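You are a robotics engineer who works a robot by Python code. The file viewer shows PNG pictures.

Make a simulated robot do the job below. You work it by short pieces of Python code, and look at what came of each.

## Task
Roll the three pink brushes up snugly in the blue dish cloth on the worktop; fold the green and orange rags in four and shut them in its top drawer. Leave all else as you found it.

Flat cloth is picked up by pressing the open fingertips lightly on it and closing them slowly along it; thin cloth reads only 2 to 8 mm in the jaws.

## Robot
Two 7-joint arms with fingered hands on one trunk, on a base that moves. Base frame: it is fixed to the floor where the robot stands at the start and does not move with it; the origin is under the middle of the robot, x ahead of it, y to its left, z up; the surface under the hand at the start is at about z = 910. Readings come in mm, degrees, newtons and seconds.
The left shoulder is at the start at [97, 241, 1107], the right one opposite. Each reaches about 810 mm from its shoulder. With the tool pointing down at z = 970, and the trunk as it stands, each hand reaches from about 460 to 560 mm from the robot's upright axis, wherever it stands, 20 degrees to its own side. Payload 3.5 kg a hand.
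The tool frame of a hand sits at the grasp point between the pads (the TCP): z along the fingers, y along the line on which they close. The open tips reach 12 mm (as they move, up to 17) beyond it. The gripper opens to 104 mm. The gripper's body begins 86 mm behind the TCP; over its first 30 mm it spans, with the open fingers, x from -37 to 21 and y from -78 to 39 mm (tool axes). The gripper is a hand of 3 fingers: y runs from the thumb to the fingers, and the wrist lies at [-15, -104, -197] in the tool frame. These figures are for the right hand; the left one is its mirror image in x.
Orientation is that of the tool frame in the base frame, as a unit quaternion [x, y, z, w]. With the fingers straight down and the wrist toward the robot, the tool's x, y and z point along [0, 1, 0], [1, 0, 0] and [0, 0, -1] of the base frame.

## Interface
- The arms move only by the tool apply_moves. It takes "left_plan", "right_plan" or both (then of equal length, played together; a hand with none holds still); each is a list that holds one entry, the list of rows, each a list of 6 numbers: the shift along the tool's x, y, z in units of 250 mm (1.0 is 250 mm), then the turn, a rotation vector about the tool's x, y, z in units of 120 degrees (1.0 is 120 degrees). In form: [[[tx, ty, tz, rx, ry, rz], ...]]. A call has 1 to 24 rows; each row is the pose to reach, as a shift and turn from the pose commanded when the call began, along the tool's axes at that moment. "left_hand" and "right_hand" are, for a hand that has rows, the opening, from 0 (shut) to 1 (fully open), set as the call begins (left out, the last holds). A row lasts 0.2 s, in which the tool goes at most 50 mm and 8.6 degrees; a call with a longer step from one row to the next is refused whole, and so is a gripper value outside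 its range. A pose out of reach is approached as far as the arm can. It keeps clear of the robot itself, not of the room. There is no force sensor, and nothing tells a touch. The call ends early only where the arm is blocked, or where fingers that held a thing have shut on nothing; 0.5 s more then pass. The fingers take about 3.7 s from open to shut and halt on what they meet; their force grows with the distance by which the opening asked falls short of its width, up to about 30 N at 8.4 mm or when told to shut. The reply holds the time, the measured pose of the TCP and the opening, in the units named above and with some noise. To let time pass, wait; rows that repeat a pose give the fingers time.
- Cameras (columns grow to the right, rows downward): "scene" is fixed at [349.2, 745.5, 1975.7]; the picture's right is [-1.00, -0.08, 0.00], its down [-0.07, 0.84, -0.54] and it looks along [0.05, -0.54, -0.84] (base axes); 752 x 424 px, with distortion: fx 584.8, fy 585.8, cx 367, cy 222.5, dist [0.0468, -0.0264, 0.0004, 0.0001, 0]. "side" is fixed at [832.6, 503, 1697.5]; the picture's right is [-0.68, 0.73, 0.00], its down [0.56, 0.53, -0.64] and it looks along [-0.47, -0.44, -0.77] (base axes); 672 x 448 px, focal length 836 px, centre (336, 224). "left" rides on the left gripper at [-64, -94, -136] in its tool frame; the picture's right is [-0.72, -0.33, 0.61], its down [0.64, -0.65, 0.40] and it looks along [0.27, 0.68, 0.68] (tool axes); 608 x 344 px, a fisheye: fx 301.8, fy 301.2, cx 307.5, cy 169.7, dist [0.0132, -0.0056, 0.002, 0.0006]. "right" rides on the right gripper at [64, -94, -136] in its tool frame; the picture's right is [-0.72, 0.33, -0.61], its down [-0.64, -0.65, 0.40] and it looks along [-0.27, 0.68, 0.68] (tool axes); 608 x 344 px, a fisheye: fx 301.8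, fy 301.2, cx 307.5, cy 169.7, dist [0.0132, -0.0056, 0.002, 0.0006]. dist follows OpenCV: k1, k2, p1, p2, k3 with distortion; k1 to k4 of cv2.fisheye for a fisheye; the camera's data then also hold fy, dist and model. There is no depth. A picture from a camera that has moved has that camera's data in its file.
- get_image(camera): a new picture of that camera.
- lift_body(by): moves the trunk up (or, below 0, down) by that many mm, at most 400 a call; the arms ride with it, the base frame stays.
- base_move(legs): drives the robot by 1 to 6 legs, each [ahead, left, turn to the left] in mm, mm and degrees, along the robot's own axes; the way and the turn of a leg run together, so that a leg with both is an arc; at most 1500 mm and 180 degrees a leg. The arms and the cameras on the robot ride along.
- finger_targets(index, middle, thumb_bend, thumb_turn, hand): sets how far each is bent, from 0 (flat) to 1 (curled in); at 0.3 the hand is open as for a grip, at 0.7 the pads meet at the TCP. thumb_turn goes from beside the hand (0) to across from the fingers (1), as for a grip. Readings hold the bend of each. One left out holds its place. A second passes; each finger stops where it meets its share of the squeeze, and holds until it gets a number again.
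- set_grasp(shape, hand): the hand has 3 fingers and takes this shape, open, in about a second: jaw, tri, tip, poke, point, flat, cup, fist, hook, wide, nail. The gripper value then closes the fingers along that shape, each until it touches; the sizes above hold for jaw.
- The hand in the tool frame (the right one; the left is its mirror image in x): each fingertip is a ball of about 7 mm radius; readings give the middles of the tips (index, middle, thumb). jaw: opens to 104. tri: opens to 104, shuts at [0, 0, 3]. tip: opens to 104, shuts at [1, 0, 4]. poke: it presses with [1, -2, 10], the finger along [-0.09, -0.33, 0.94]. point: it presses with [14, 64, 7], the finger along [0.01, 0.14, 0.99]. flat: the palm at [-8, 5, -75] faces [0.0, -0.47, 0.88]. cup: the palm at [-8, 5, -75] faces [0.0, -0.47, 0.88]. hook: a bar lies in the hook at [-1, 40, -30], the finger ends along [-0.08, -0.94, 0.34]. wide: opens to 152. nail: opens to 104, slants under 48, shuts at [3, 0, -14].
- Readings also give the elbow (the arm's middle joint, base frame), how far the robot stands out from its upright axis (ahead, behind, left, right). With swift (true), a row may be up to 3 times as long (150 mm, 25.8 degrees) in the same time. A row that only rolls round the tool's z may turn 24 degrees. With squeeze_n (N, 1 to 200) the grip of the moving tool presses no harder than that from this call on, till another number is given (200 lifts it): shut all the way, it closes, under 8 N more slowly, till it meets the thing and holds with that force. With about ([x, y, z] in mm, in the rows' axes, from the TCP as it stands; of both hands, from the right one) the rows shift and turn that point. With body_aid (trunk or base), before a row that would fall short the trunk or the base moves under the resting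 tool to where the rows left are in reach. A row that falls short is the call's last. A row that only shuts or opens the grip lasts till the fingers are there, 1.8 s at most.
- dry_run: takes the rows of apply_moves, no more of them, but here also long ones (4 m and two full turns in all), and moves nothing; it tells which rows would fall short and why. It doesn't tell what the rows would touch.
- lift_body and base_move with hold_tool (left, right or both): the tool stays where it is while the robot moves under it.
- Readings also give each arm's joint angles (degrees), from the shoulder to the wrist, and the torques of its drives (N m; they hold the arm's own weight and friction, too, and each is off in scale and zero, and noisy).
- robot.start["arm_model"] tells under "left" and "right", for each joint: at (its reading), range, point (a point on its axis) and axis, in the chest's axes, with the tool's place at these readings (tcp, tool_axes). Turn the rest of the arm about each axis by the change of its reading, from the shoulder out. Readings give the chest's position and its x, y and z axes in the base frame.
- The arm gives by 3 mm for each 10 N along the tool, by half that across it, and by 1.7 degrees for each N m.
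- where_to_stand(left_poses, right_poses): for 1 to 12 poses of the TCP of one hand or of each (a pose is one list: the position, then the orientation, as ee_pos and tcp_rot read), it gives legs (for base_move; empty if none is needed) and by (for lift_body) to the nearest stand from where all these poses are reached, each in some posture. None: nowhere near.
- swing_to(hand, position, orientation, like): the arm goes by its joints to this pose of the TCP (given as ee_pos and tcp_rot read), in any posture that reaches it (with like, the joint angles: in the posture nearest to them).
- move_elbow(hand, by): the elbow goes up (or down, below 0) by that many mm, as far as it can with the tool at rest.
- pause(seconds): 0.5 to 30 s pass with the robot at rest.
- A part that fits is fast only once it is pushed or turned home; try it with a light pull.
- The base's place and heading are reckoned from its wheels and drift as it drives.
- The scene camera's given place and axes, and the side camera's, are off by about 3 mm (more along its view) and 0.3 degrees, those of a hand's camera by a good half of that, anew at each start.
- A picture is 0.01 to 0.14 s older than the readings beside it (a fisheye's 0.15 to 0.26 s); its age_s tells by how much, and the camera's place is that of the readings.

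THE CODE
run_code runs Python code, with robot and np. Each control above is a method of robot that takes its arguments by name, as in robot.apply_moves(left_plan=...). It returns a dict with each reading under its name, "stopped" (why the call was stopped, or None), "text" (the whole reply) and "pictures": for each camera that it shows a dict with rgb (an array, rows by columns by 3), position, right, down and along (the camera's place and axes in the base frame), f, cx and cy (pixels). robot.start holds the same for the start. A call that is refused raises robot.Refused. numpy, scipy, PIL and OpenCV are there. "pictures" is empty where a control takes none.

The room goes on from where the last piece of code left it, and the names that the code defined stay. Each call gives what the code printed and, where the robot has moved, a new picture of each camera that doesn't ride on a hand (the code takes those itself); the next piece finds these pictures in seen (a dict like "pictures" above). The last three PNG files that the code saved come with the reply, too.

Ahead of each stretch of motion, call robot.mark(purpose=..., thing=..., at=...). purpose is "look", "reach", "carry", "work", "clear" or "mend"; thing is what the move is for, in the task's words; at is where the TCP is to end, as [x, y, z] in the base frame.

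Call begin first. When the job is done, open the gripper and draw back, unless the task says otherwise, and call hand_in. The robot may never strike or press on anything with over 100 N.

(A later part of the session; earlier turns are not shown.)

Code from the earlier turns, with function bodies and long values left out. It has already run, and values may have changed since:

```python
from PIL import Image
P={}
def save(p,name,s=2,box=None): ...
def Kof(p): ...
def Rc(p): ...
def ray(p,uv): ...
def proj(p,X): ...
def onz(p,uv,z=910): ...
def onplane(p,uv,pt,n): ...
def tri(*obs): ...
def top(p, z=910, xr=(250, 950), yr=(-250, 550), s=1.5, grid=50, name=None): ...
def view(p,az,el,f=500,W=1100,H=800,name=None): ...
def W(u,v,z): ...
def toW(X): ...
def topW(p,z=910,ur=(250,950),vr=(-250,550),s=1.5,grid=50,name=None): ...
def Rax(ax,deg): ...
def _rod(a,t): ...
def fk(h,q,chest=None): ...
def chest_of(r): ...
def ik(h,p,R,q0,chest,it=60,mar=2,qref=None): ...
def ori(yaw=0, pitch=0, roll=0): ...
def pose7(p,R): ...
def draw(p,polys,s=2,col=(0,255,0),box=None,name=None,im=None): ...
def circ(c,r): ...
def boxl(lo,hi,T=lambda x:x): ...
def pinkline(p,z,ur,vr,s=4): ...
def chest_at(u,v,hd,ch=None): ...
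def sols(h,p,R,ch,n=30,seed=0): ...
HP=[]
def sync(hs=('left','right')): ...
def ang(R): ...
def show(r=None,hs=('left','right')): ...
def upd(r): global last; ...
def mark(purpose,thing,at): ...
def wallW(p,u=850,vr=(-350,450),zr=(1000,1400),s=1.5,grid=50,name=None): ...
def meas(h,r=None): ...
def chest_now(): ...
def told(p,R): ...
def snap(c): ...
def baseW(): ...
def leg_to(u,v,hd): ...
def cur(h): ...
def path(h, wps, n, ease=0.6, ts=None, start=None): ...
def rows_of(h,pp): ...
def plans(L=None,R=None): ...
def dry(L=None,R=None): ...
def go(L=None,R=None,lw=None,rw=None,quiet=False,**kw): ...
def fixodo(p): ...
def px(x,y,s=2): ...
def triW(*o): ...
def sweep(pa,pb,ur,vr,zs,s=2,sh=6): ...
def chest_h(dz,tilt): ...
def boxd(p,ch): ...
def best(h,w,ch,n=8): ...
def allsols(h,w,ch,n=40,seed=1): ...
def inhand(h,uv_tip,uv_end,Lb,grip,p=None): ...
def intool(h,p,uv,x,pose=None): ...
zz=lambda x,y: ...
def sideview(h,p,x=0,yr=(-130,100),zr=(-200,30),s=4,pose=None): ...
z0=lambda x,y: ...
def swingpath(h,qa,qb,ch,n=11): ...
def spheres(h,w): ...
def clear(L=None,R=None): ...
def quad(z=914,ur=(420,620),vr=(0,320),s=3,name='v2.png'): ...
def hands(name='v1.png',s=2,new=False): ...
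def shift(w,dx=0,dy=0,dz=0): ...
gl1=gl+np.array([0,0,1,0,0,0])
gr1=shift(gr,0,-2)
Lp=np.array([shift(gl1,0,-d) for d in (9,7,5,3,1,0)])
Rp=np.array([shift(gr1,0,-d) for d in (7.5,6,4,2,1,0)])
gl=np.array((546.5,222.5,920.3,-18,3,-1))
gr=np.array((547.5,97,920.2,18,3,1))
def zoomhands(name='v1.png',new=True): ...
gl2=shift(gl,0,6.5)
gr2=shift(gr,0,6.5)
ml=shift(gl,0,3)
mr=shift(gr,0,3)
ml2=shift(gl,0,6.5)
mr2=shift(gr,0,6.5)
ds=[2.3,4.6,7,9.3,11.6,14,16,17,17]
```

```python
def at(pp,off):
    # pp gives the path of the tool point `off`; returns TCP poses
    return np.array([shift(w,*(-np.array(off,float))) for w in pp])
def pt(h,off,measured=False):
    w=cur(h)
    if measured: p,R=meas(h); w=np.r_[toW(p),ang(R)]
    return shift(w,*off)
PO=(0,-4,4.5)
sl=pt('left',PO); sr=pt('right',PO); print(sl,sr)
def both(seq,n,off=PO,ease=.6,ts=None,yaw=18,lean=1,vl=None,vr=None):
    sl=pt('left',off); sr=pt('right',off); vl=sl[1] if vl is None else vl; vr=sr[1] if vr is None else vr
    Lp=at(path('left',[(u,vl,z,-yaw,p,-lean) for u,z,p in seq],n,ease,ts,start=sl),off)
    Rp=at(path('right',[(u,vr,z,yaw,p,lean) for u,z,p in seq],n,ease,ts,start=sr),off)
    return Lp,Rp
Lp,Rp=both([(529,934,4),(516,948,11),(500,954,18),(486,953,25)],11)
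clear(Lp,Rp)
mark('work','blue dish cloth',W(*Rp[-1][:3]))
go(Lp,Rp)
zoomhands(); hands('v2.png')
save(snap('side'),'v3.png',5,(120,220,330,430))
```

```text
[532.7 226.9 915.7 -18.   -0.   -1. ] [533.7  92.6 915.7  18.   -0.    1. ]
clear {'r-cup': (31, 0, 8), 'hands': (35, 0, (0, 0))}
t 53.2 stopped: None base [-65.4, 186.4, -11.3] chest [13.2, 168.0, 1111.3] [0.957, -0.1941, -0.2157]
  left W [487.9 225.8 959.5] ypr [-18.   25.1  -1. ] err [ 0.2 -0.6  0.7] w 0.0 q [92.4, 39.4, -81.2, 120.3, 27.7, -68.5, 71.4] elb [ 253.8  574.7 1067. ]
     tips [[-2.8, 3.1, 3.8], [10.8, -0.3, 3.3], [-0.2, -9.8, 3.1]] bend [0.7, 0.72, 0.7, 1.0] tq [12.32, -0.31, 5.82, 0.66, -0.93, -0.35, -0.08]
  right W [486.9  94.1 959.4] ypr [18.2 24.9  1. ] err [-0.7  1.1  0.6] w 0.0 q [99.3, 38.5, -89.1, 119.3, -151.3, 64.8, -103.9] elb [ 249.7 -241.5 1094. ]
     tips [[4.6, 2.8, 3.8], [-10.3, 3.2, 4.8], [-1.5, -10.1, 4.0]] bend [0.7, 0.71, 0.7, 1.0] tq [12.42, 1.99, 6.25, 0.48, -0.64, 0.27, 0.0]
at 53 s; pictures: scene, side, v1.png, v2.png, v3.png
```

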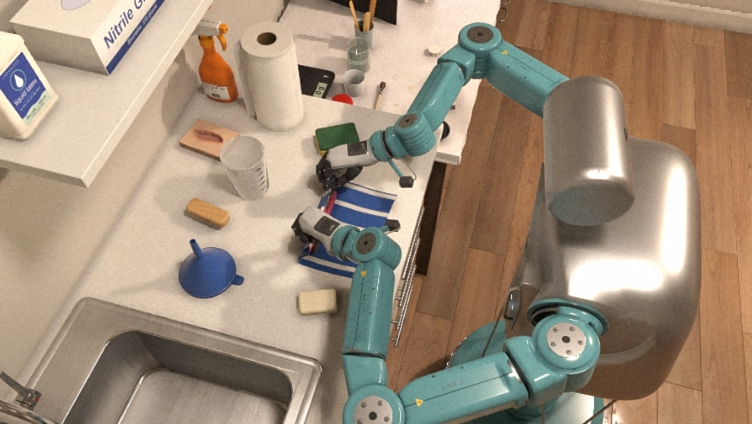

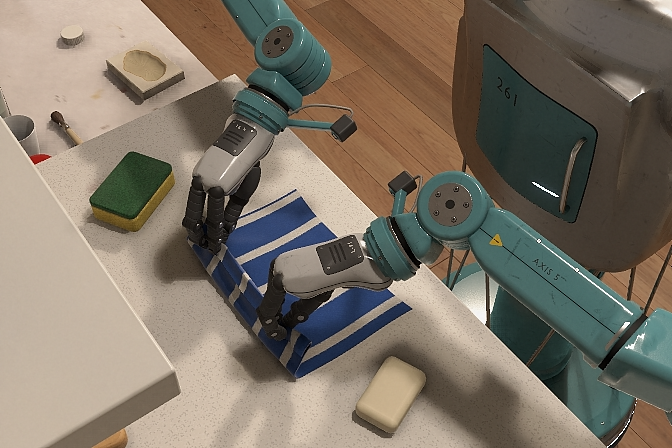

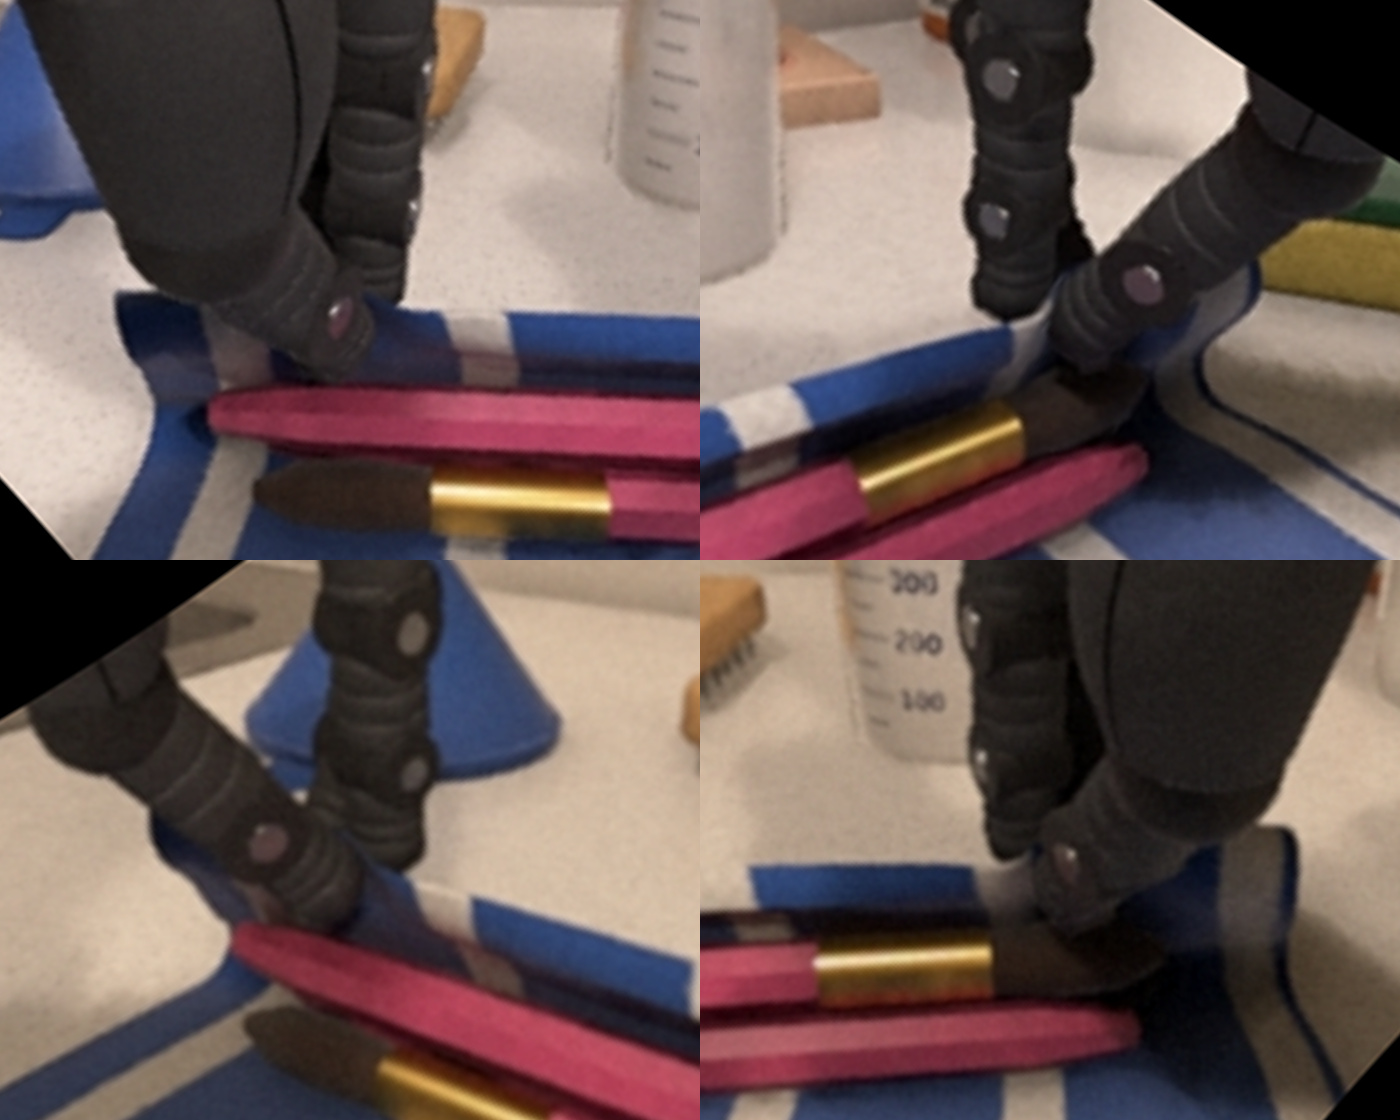

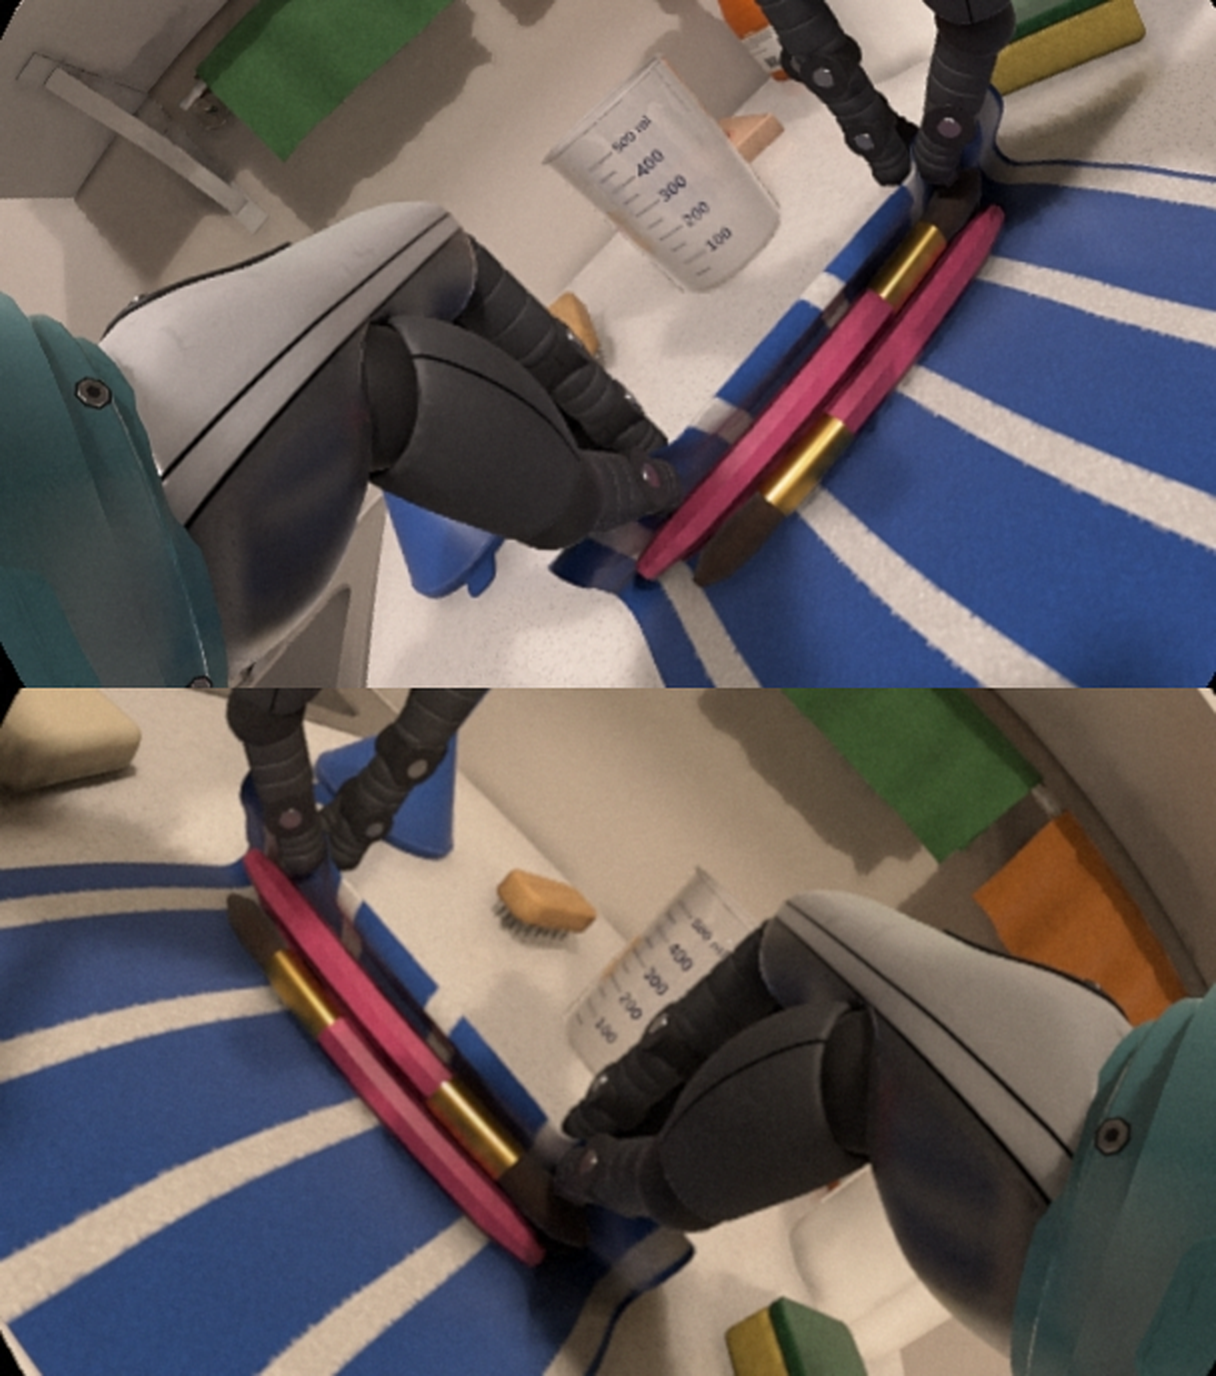

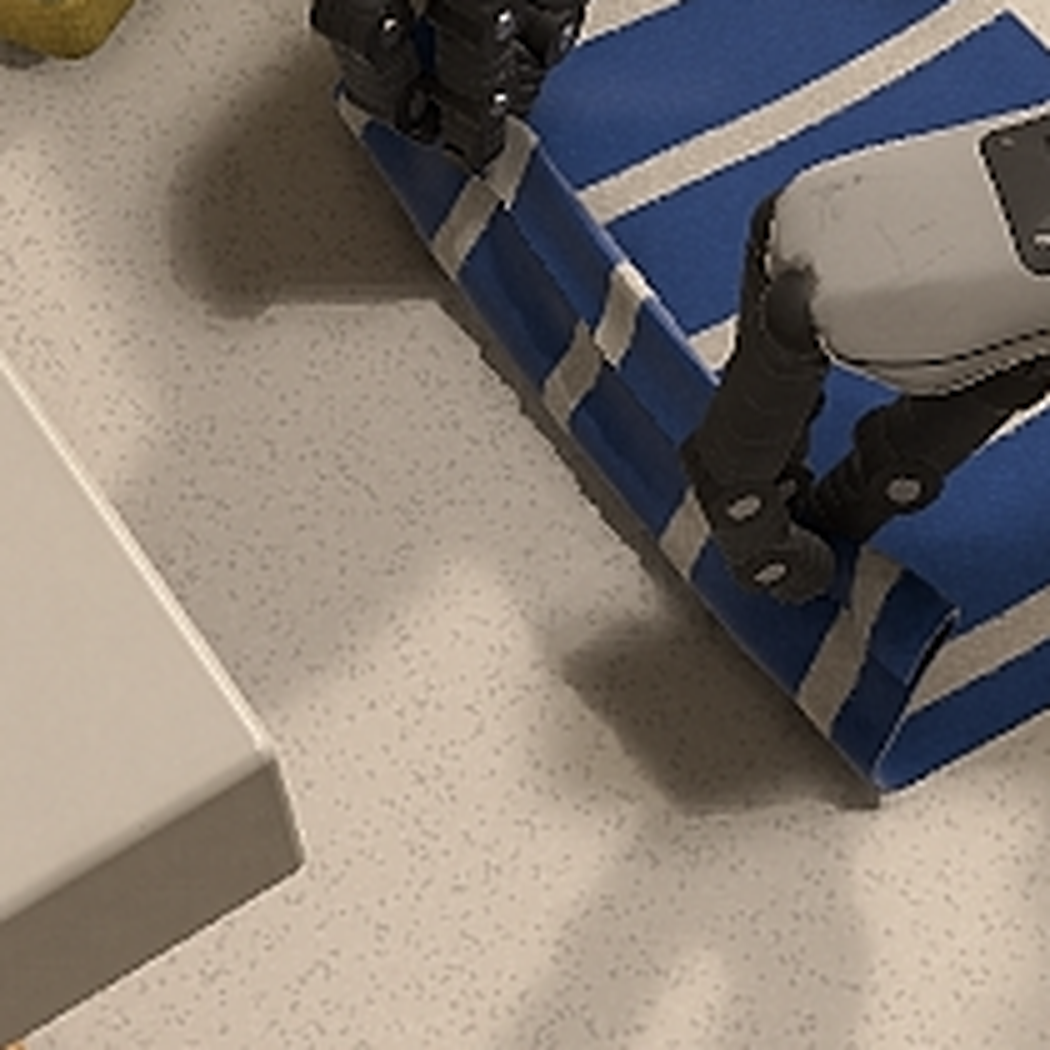

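```python
pl_,pr_=P['left'],P['right']; pic_rail=[pl_,pr_]
print('top end L',triW((pl_,px(645,573)),(pr_,px(252,855-688))))
print('front tip L',triW((pl_,px(700,582)),(pr_,px(230,897-688))))
print('front end R',triW((pl_,px(999,211)),(pr_,px(540,1258-688))))
print('top ferrule',triW((pl_,px(878,296)),(pr_,px(443,1089-688))))
print('front ferrule',triW((pl_,px(838,425)),(pr_,px(328,1025-688))))
z5=lambda x,y:(120+(x+.5)/5-.5,220+(y+.5)/5-.5)
print('crest L',triW((pl_,px(552,569)),(P['side'],z5(957,608))))
print('fold bottom L',toW(onz(P['side'],z5(880,790),918)))
print('green BL',triW((pl_,px(284,162)),(HP[-12] if False else [p for p in HP if p['cam']=='left'][6],px(155,118))) if False else '')
quad(912,(300,560),(0,320))
```

```text
top end L (array([486.3, 252.5, 930.5]), [1.4, 1.4])
front tip L (array([475.9, 242.3, 919.7]), [0.8, 0.8])
front end R (array([479.1,  78. , 920.4]), [1.4, 1.4])
top ferrule (array([484.5, 137.1, 934.9]), [0.2, 0.2])
front ferrule (array([475.5, 177.8, 921.9]), [0.8, 0.8])
crest L (array([476.2, 266.5, 959.5]), [1.2, 1.2])
fold bottom L [500.5 273.  918. ]
green BL
at 53 s; pictures: v2.png
```

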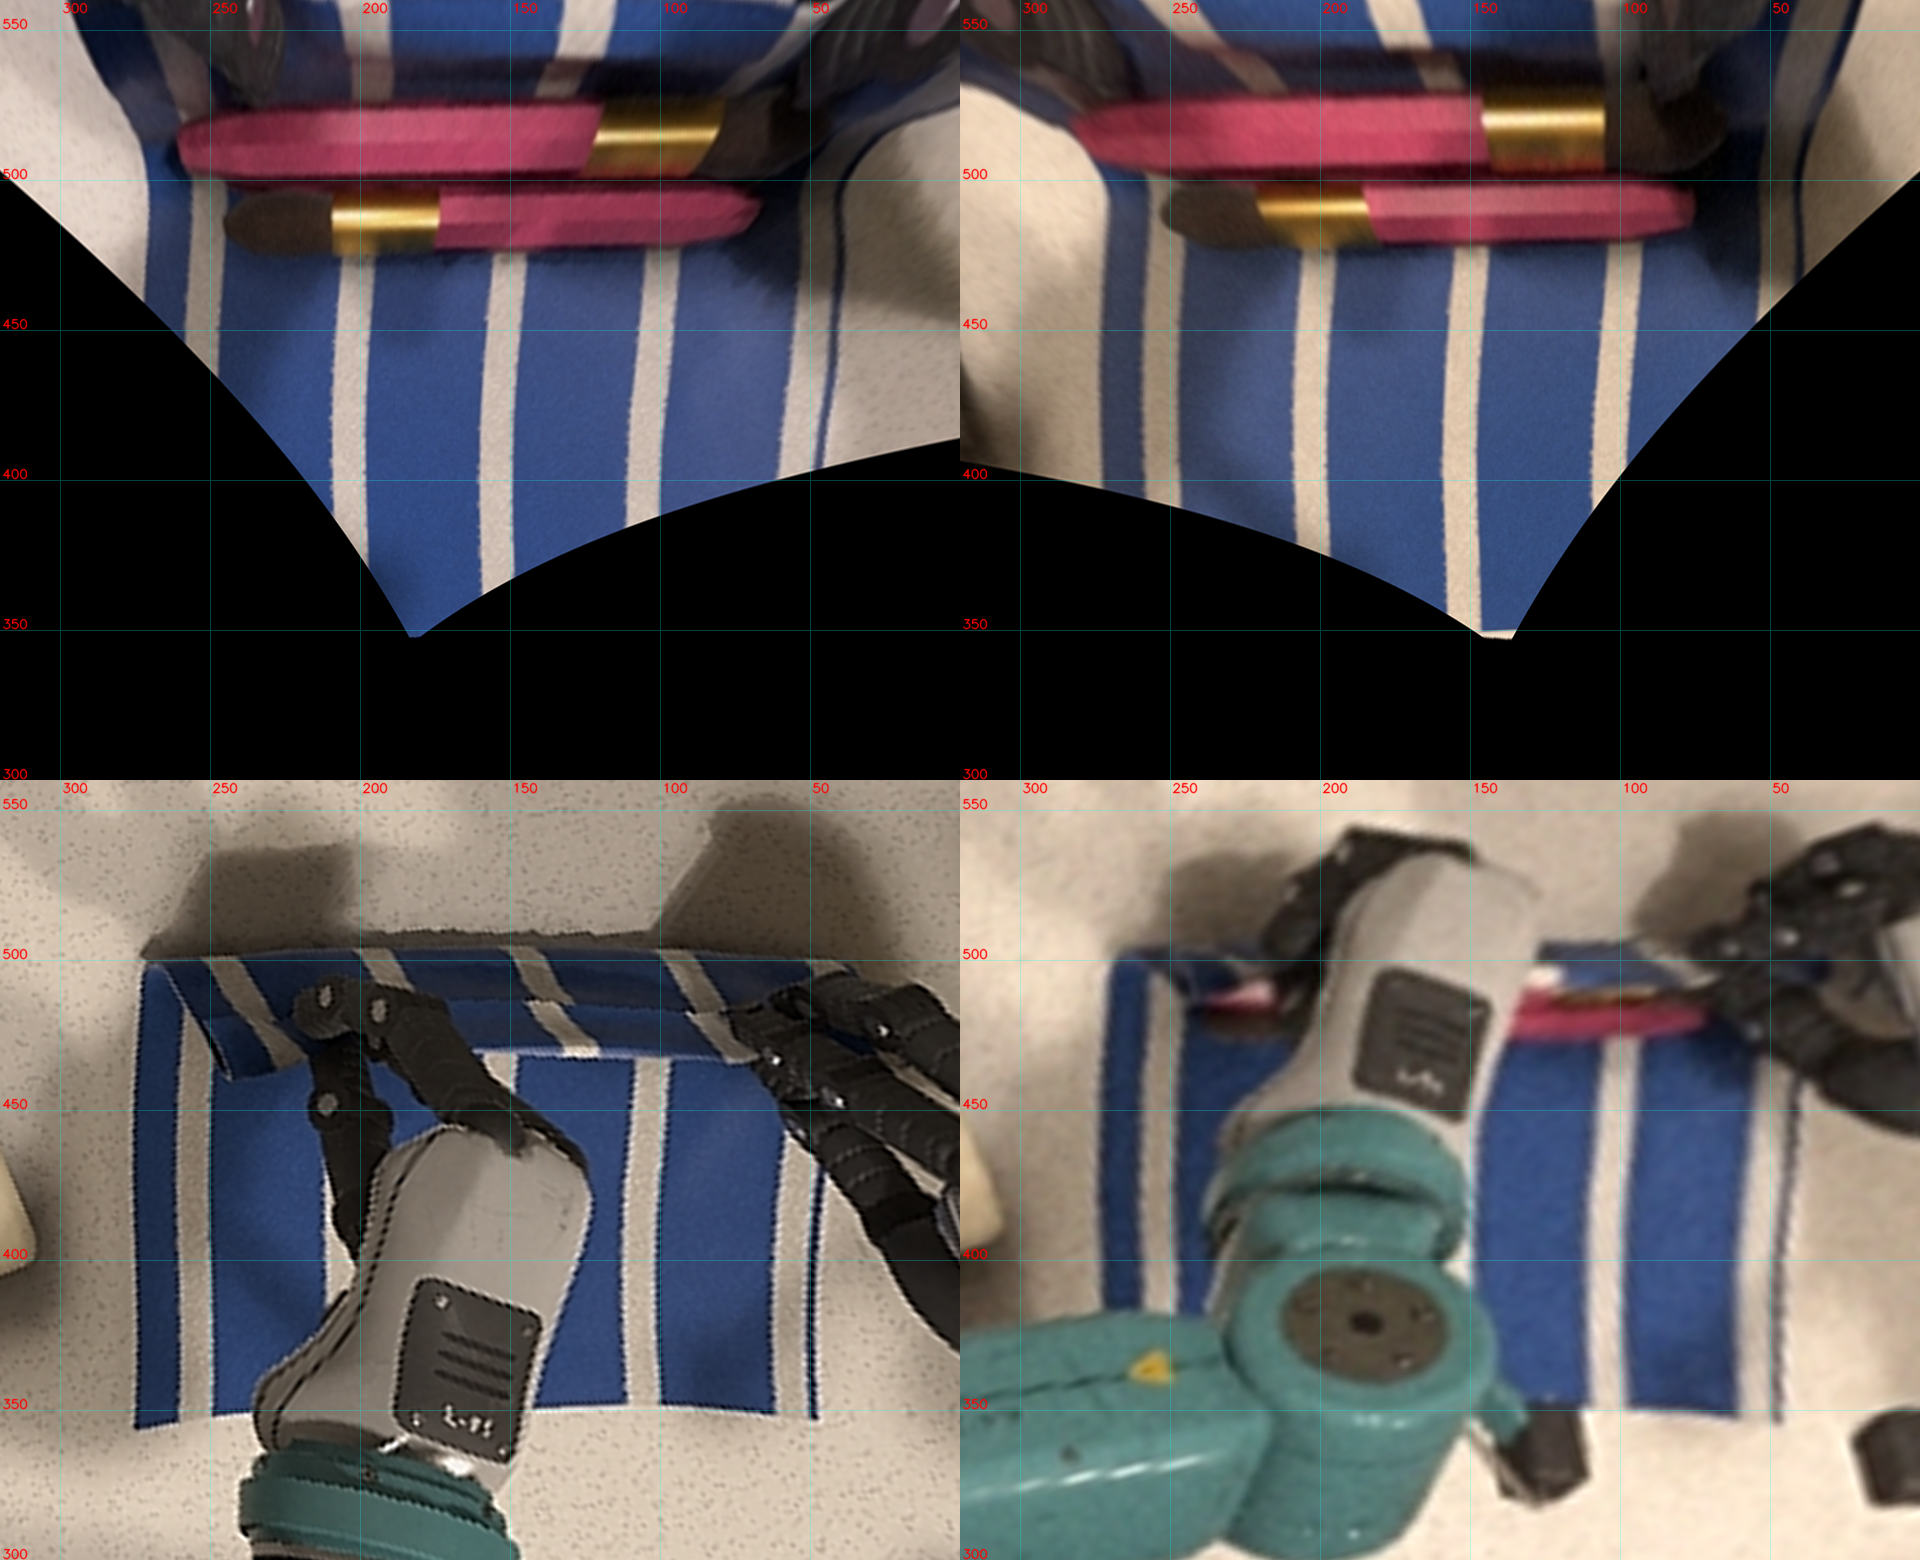

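```python
Lp,Rp=both([(474,948,26),(463,937,26)],5)
mark('work','blue dish cloth',W(*Rp[-1][:3]))
go(Lp,Rp,quiet=True)
zoomhands('v2.png')
# open with the fingertips at rest, then comb forward
a,b=cur('left'),cur('right')
def rel(w,du=0,dv=0,dz=0,dyaw=0,dp=0,dr=0): return np.array(w,float)+[du,dv,dz,dyaw,dp,dr]
seq=[(-3,-1.5,0),(-7,-3,-1),(-11,-5,-3),(-15,-7,-6),(-19,-8,-9),(-24,-8,-12)]
Lp=np.array([rel(a,du,0,dz,0,dp) for du,dz,dp in seq]); Rp=np.array([rel(b,du,0,dz,0,dp) for du,dz,dp in seq])
Lp=np.vstack([Lp,path('left',[(410,228,942,-18,8,-1),(368,229,950,-18,2.2,-1)],7,.4,start=Lp[-1])])
Rp=np.vstack([Rp,path('right',[(410,92,942,18,8,1),(368,91,950,18,2.2,1)],7,.4,start=Rp[-1])])
print([toW(W(*w[:3])+ori(*w[3:])@np.array([0,-17,3.5])).round() for w in Rp[:7]])
dry(Lp,Rp); clear(Lp,Rp)
```

```text
[array([448.,  89., 931.]), array([444.,  89., 929.]), array([440.,  89., 928.]), array([435.,  89., 927.]), array([431.,  88., 926.]), array([426.,  88., 927.]), array([418.,  88., 930.])]
DRY: every row is in reach
left fingertips at the last pose, as now bent (base frame): [[410.0, 159.0, 946.0], [414.0, 172.0, 946.0], [399.0, 167.0, 947.0]]
right fingertips at the last pose, as now bent (base frame): [[385.0, 32.0, 946.0], [387.0, 17.0, 946.0], [373.0, 25.0, 946.0]]
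clear {'hands': (42, 12, (0, 0))}
at 55 s; pictures: scene, side, v2.png
```

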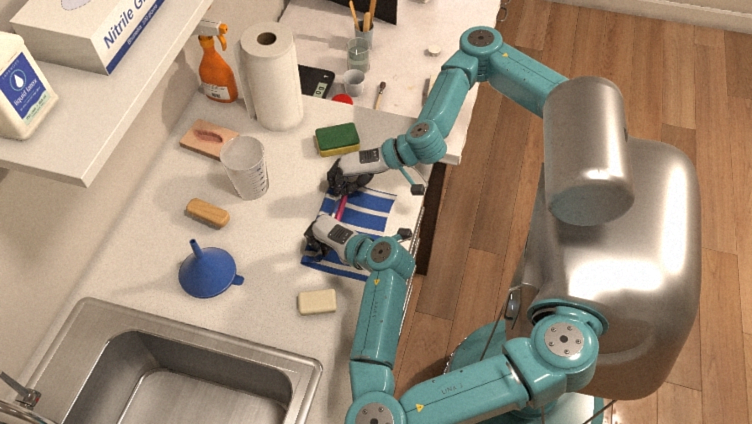

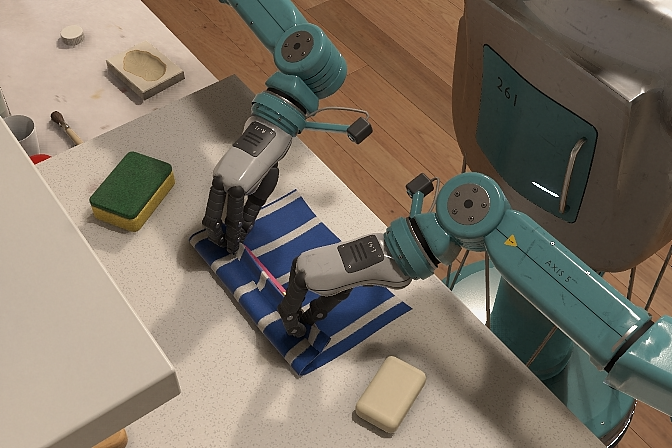

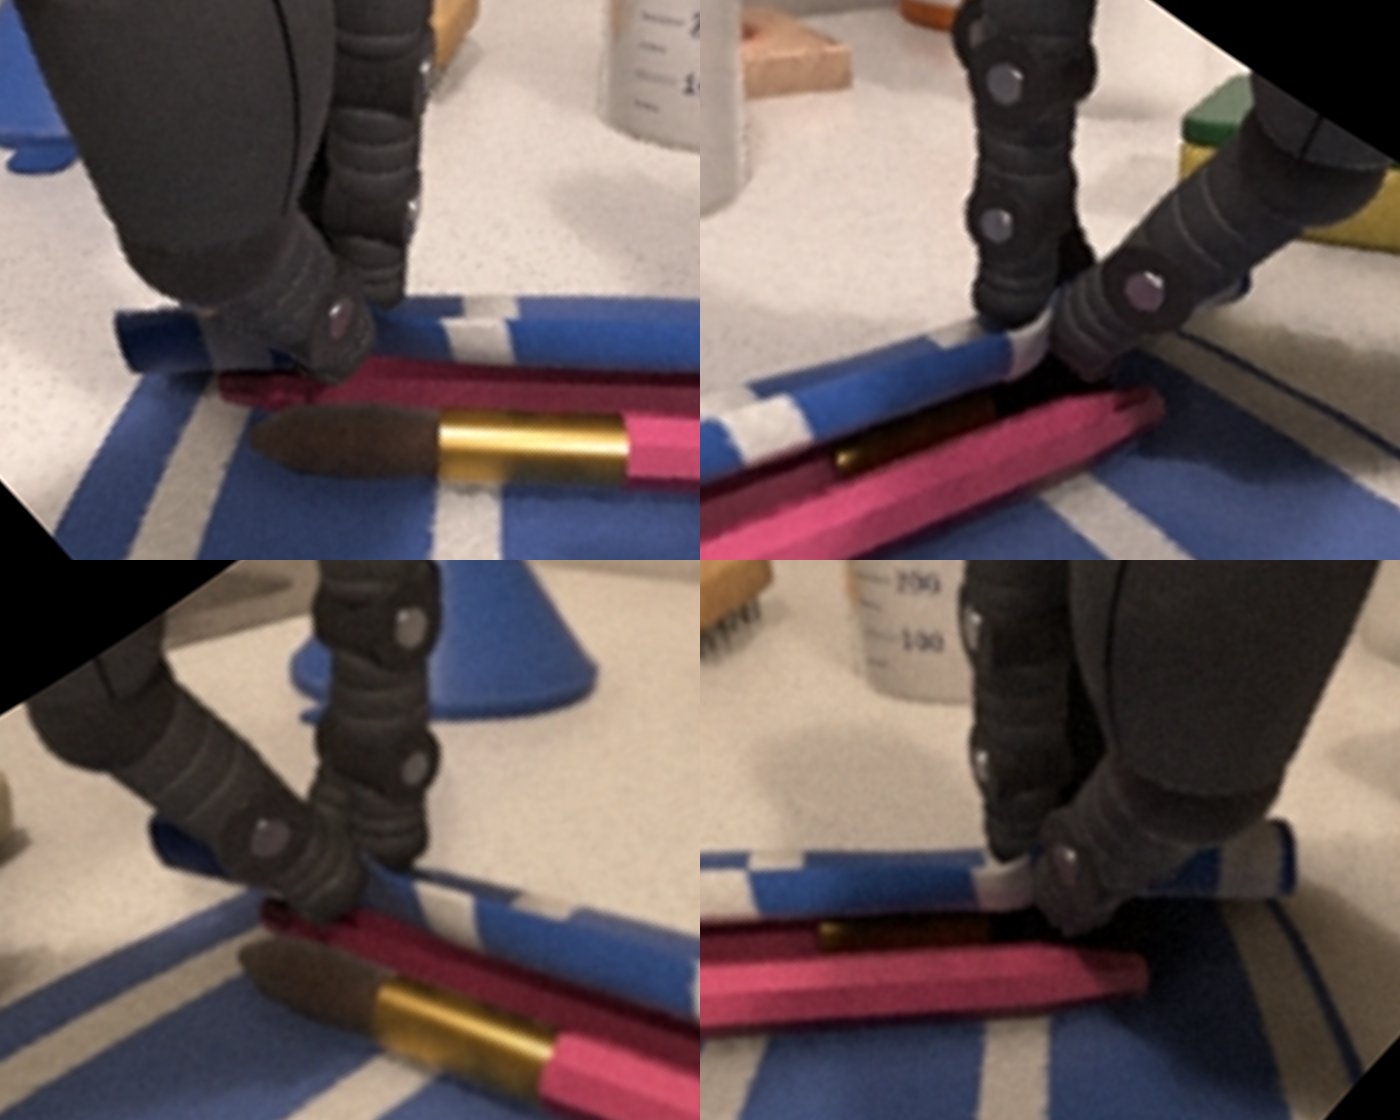

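```python
show()
hands(new=True); pl_,pr_=P['left'],P['right']
save(snap('side'),'v3.png',5,(170,190,380,400))
save(snap('scene'),'v2.png',8,(280,160,410,290))
```

```text
t 54.6 stopped: None base [-65.4, 186.4, -11.3] chest [13.2, 168.0, 1111.3] [0.957, -0.1941, -0.2157]
  left W [464.  225.6 942.5] ypr [-18.   25.8  -1.1] err [-0.6 -0.9 -0.3] w 0.0 q [89.0, 40.7, -82.0, 125.8, 22.3, -71.1, 74.6] elb [ 247.6  580.7 1053. ]
     tips [[-2.8, 3.1, 3.8], [10.8, -0.3, 3.3], [-0.2, -9.8, 3.1]] bend [0.7, 0.72, 0.7, 1.0] tq [11.11, -0.05, 5.78, 0.34, -0.88, -0.38, -0.08]
  right W [464.3  93.2 943.3] ypr [18.2 25.9  1.1] err [-0.3  0.2  0.5] w 0.0 q [96.4, 40.0, -90.0, 124.7, -156.8, 67.5, -100.4] elb [ 244.7 -247.5 1080. ]
     tips [[4.6, 2.8, 3.8], [-10.3, 3.2, 4.8], [-1.5, -10.1, 4.0]] bend [0.7, 0.71, 0.7, 1.0] tq [12.09, 2.26, 5.93, 0.69, -0.64, 0.43, -0.04]
at 55 s; pictures: v1.png, v3.png, v2.png
```

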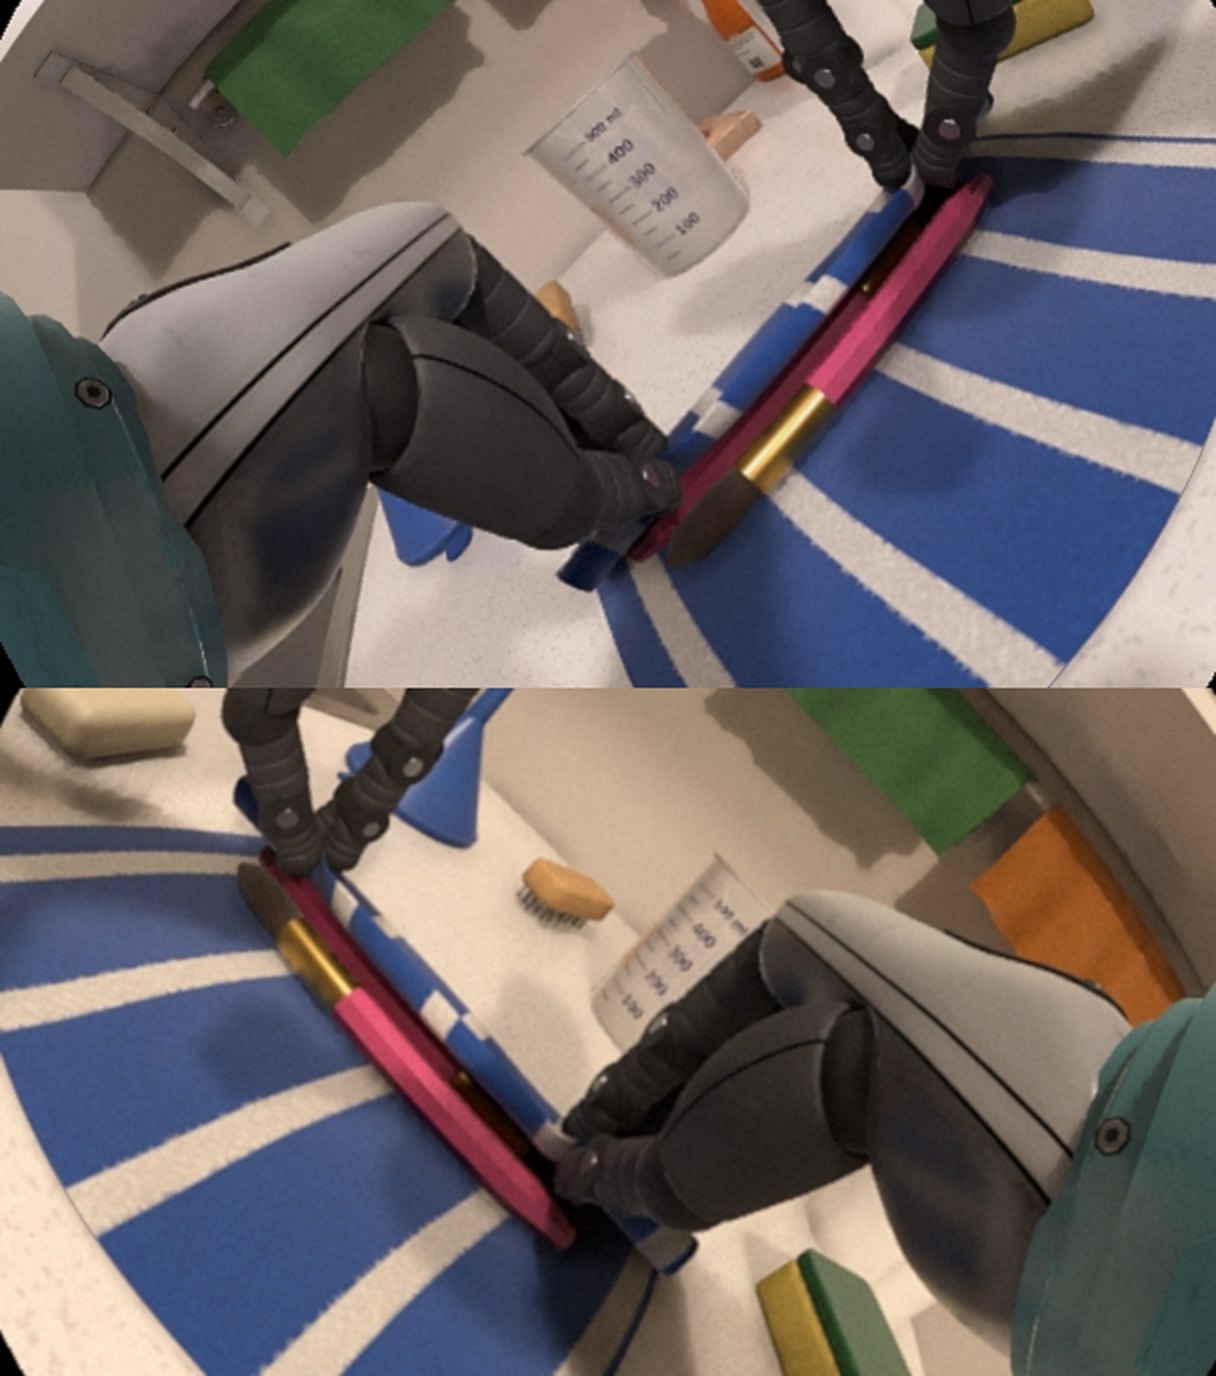

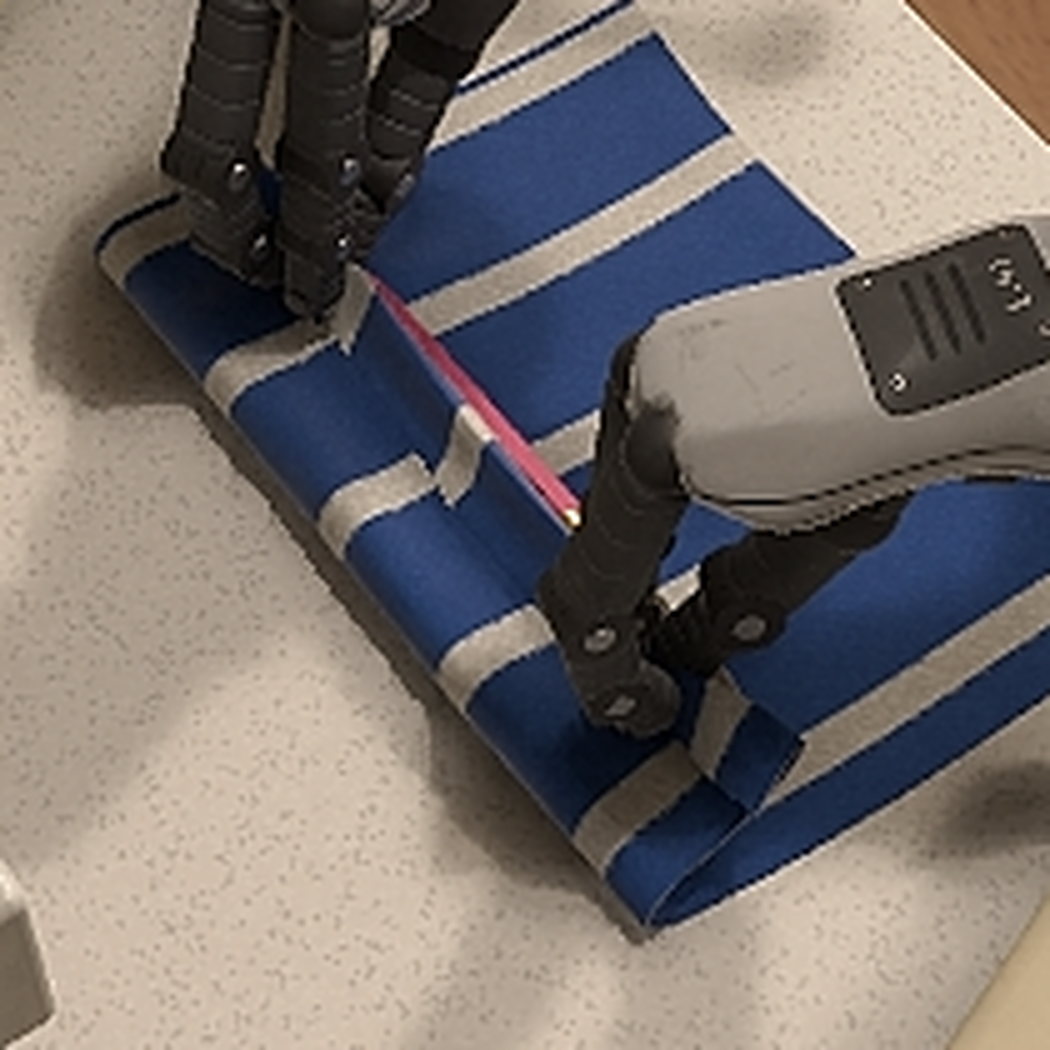

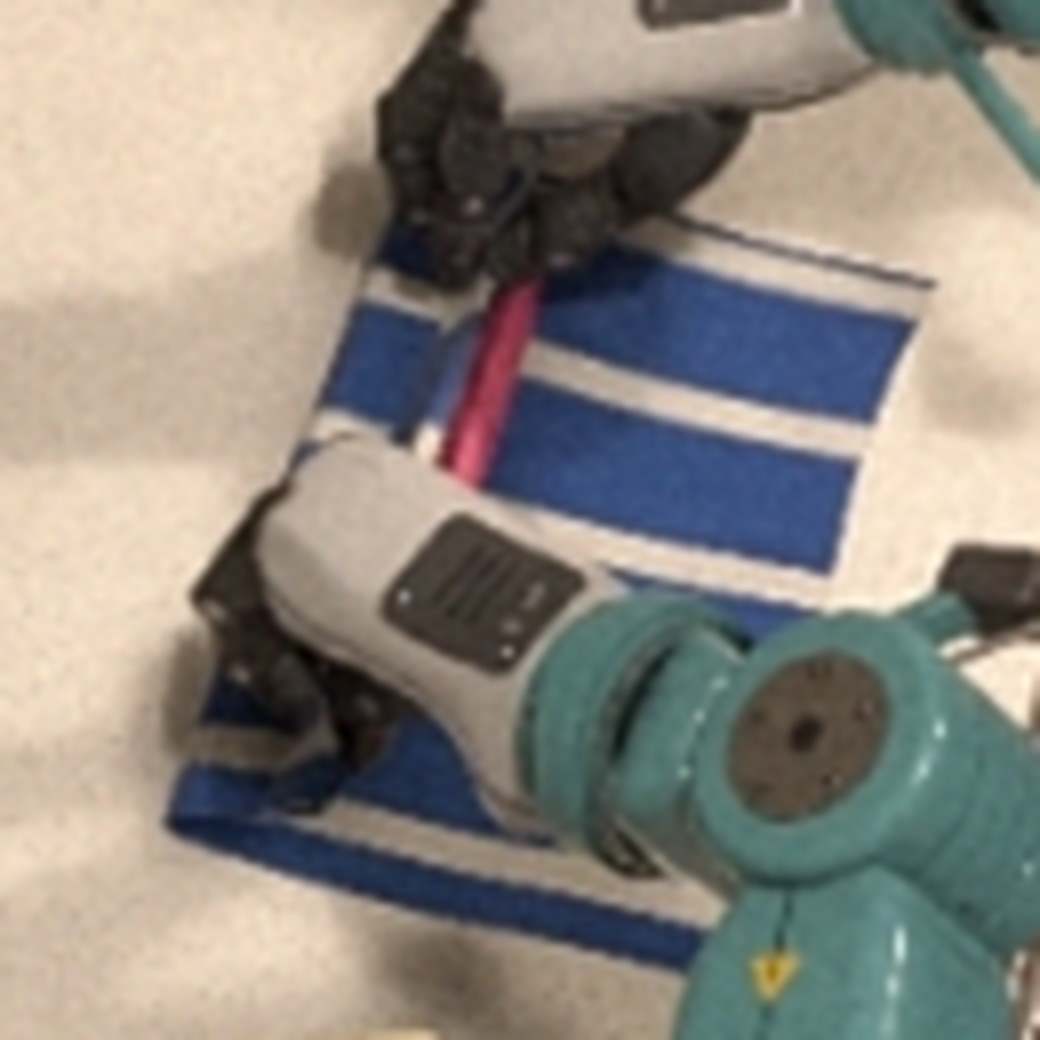

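```python
print('mid end L',triW((pl_,px(635,555)),(pr_,px(265,855-688))))
print('front tip L',triW((pl_,px(672,564)),(pr_,px(243,866-688))))
print('front end R',triW((pl_,px(986,178)),(pr_,px(571,1244-688))))
print('mid ferrule',triW((pl_,px(865,290)),(pr_,px(459,1076-688))))
print('front ferrule',triW((pl_,px(821,395)),(pr_,px(343,998-688))))
z5=lambda x,y:(170+(x+.5)/5-.5,190+(y+.5)/5-.5)
print('crest L',triW((pl_,px(559,574)),(P['side'],z5(803,740))))
print('rear',toW(onz(P['side'],z5(645,930),918)),toW(onz(P['side'],z5(330,530),920)),toW(onz(P['side'],z5(97,255),920)))
```

```text
mid end L (array([469.8, 251.1, 916. ]), [1.4, 1.4])
front tip L (array([451.8, 242.3, 917.1]), [1.9, 1.9])
front end R (array([455. ,  75.4, 917.8]), [1.4, 1.4])
mid ferrule (array([467.2, 136.7, 921.5]), [1.8, 1.8])
front ferrule (array([449. , 176.3, 920.3]), [1.1, 1.1])
crest L (array([450.8, 265.4, 940.4]), [0.7, 0.7])
rear [496.6 272.9 918. ] [496.8 148.  920. ] [499.6  47.8 920. ]
at 55 s; pictures: none, as the robot has not moved
```

```python
a,b=cur('left'),cur('right')
seq=[(-3,-1,0),(-8,-3,0),(-13,-5,-1),(-19,-6.5,-3),(-26,-6.5,-6),(-34,-6,-9)]
Lp=np.array([rel(a,du,0,dz,0,dp) for du,dz,dp in seq]); Rp=np.array([rel(b,du,0,dz,0,dp) for du,dz,dp in seq])
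Lp=np.vstack([Lp,path('left',[(428,215,960,-14,10,-1),(462,172,968,-3,2,0),(470,162,960,0,0,0)],10,.4,start=Lp[-1])])
Rp=np.vstack([Rp,path('right',[(412,60,955,26,10,1),(385,20,965,32,2,1)],7,.4,start=Rp[-1])])
c=clear(Lp,Rp); r=dry(Lp,Rp)
if c['hands'][0]>12 and 'every row' in r['text']:
    mark('clear','blue dish cloth',W(*Lp[-1][:3]))
    go(Lp,Rp,lw=64,rw=36)
    quad(920,(330,530),(0,320)); hands(); save(P['side'],'v3.png',5,(170,190,380,400))
```

```text
clear {'hands': (39, 15, (0, 5))}
DRY: every row is in reach
left fingertips at the last pose, as now bent (base frame): [[498.0, 75.0, 956.0], [498.0, 88.0, 956.0], [486.0, 79.0, 957.0]]
right fingertips at the last pose, as now bent (base frame): [[387.0, -40.0, 961.0], [392.0, -54.0, 961.0], [377.0, -51.0, 961.0]]
t 58.2 stopped: None base [-65.4, 186.4, -11.3] chest [12.9, 168.0, 1112.2] [0.9572, -0.1941, -0.2147]
  left W [470.  161.5 960.3] ypr [ 0.1 -0.   0.3] err [-0.  -0.5  0.3] w 63.9 q [100.5, 13.9, -78.4, 95.9, 52.5, -94.8, 77.1] elb [ 303.1  449.8 1104. ]
     tips [[-5.9, 37.9, 3.5], [11.3, 39.2, 3.7], [0.4, -39.7, 3.2]] bend [0.45, 0.45, 0.47, 0.99] tq [13.47, -1.45, 5.85, 0.98, -0.7, 0.2, 0.03]
  right W [384.7  20.1 965. ] ypr [32.   2.2  0.8] err [-0.3  0.1  0. ] w 35.7 q [109.4, 54.4, -87.4, 127.5, -108.4, 64.7, -133.5] elb [ 192.4 -304.3 1134. ]
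     tips [[5.5, 24.1, 4.0], [-10.4, 25.0, 3.4], [-0.1, -25.8, 3.3]] bend [0.57, 0.56, 0.57, 1.0] tq [10.54, -0.64, 5.96, 0.01, -0.28, -0.5, 0.11]
at 58 s; pictures: scene, side, v2.png, v1.png, v3.png
```

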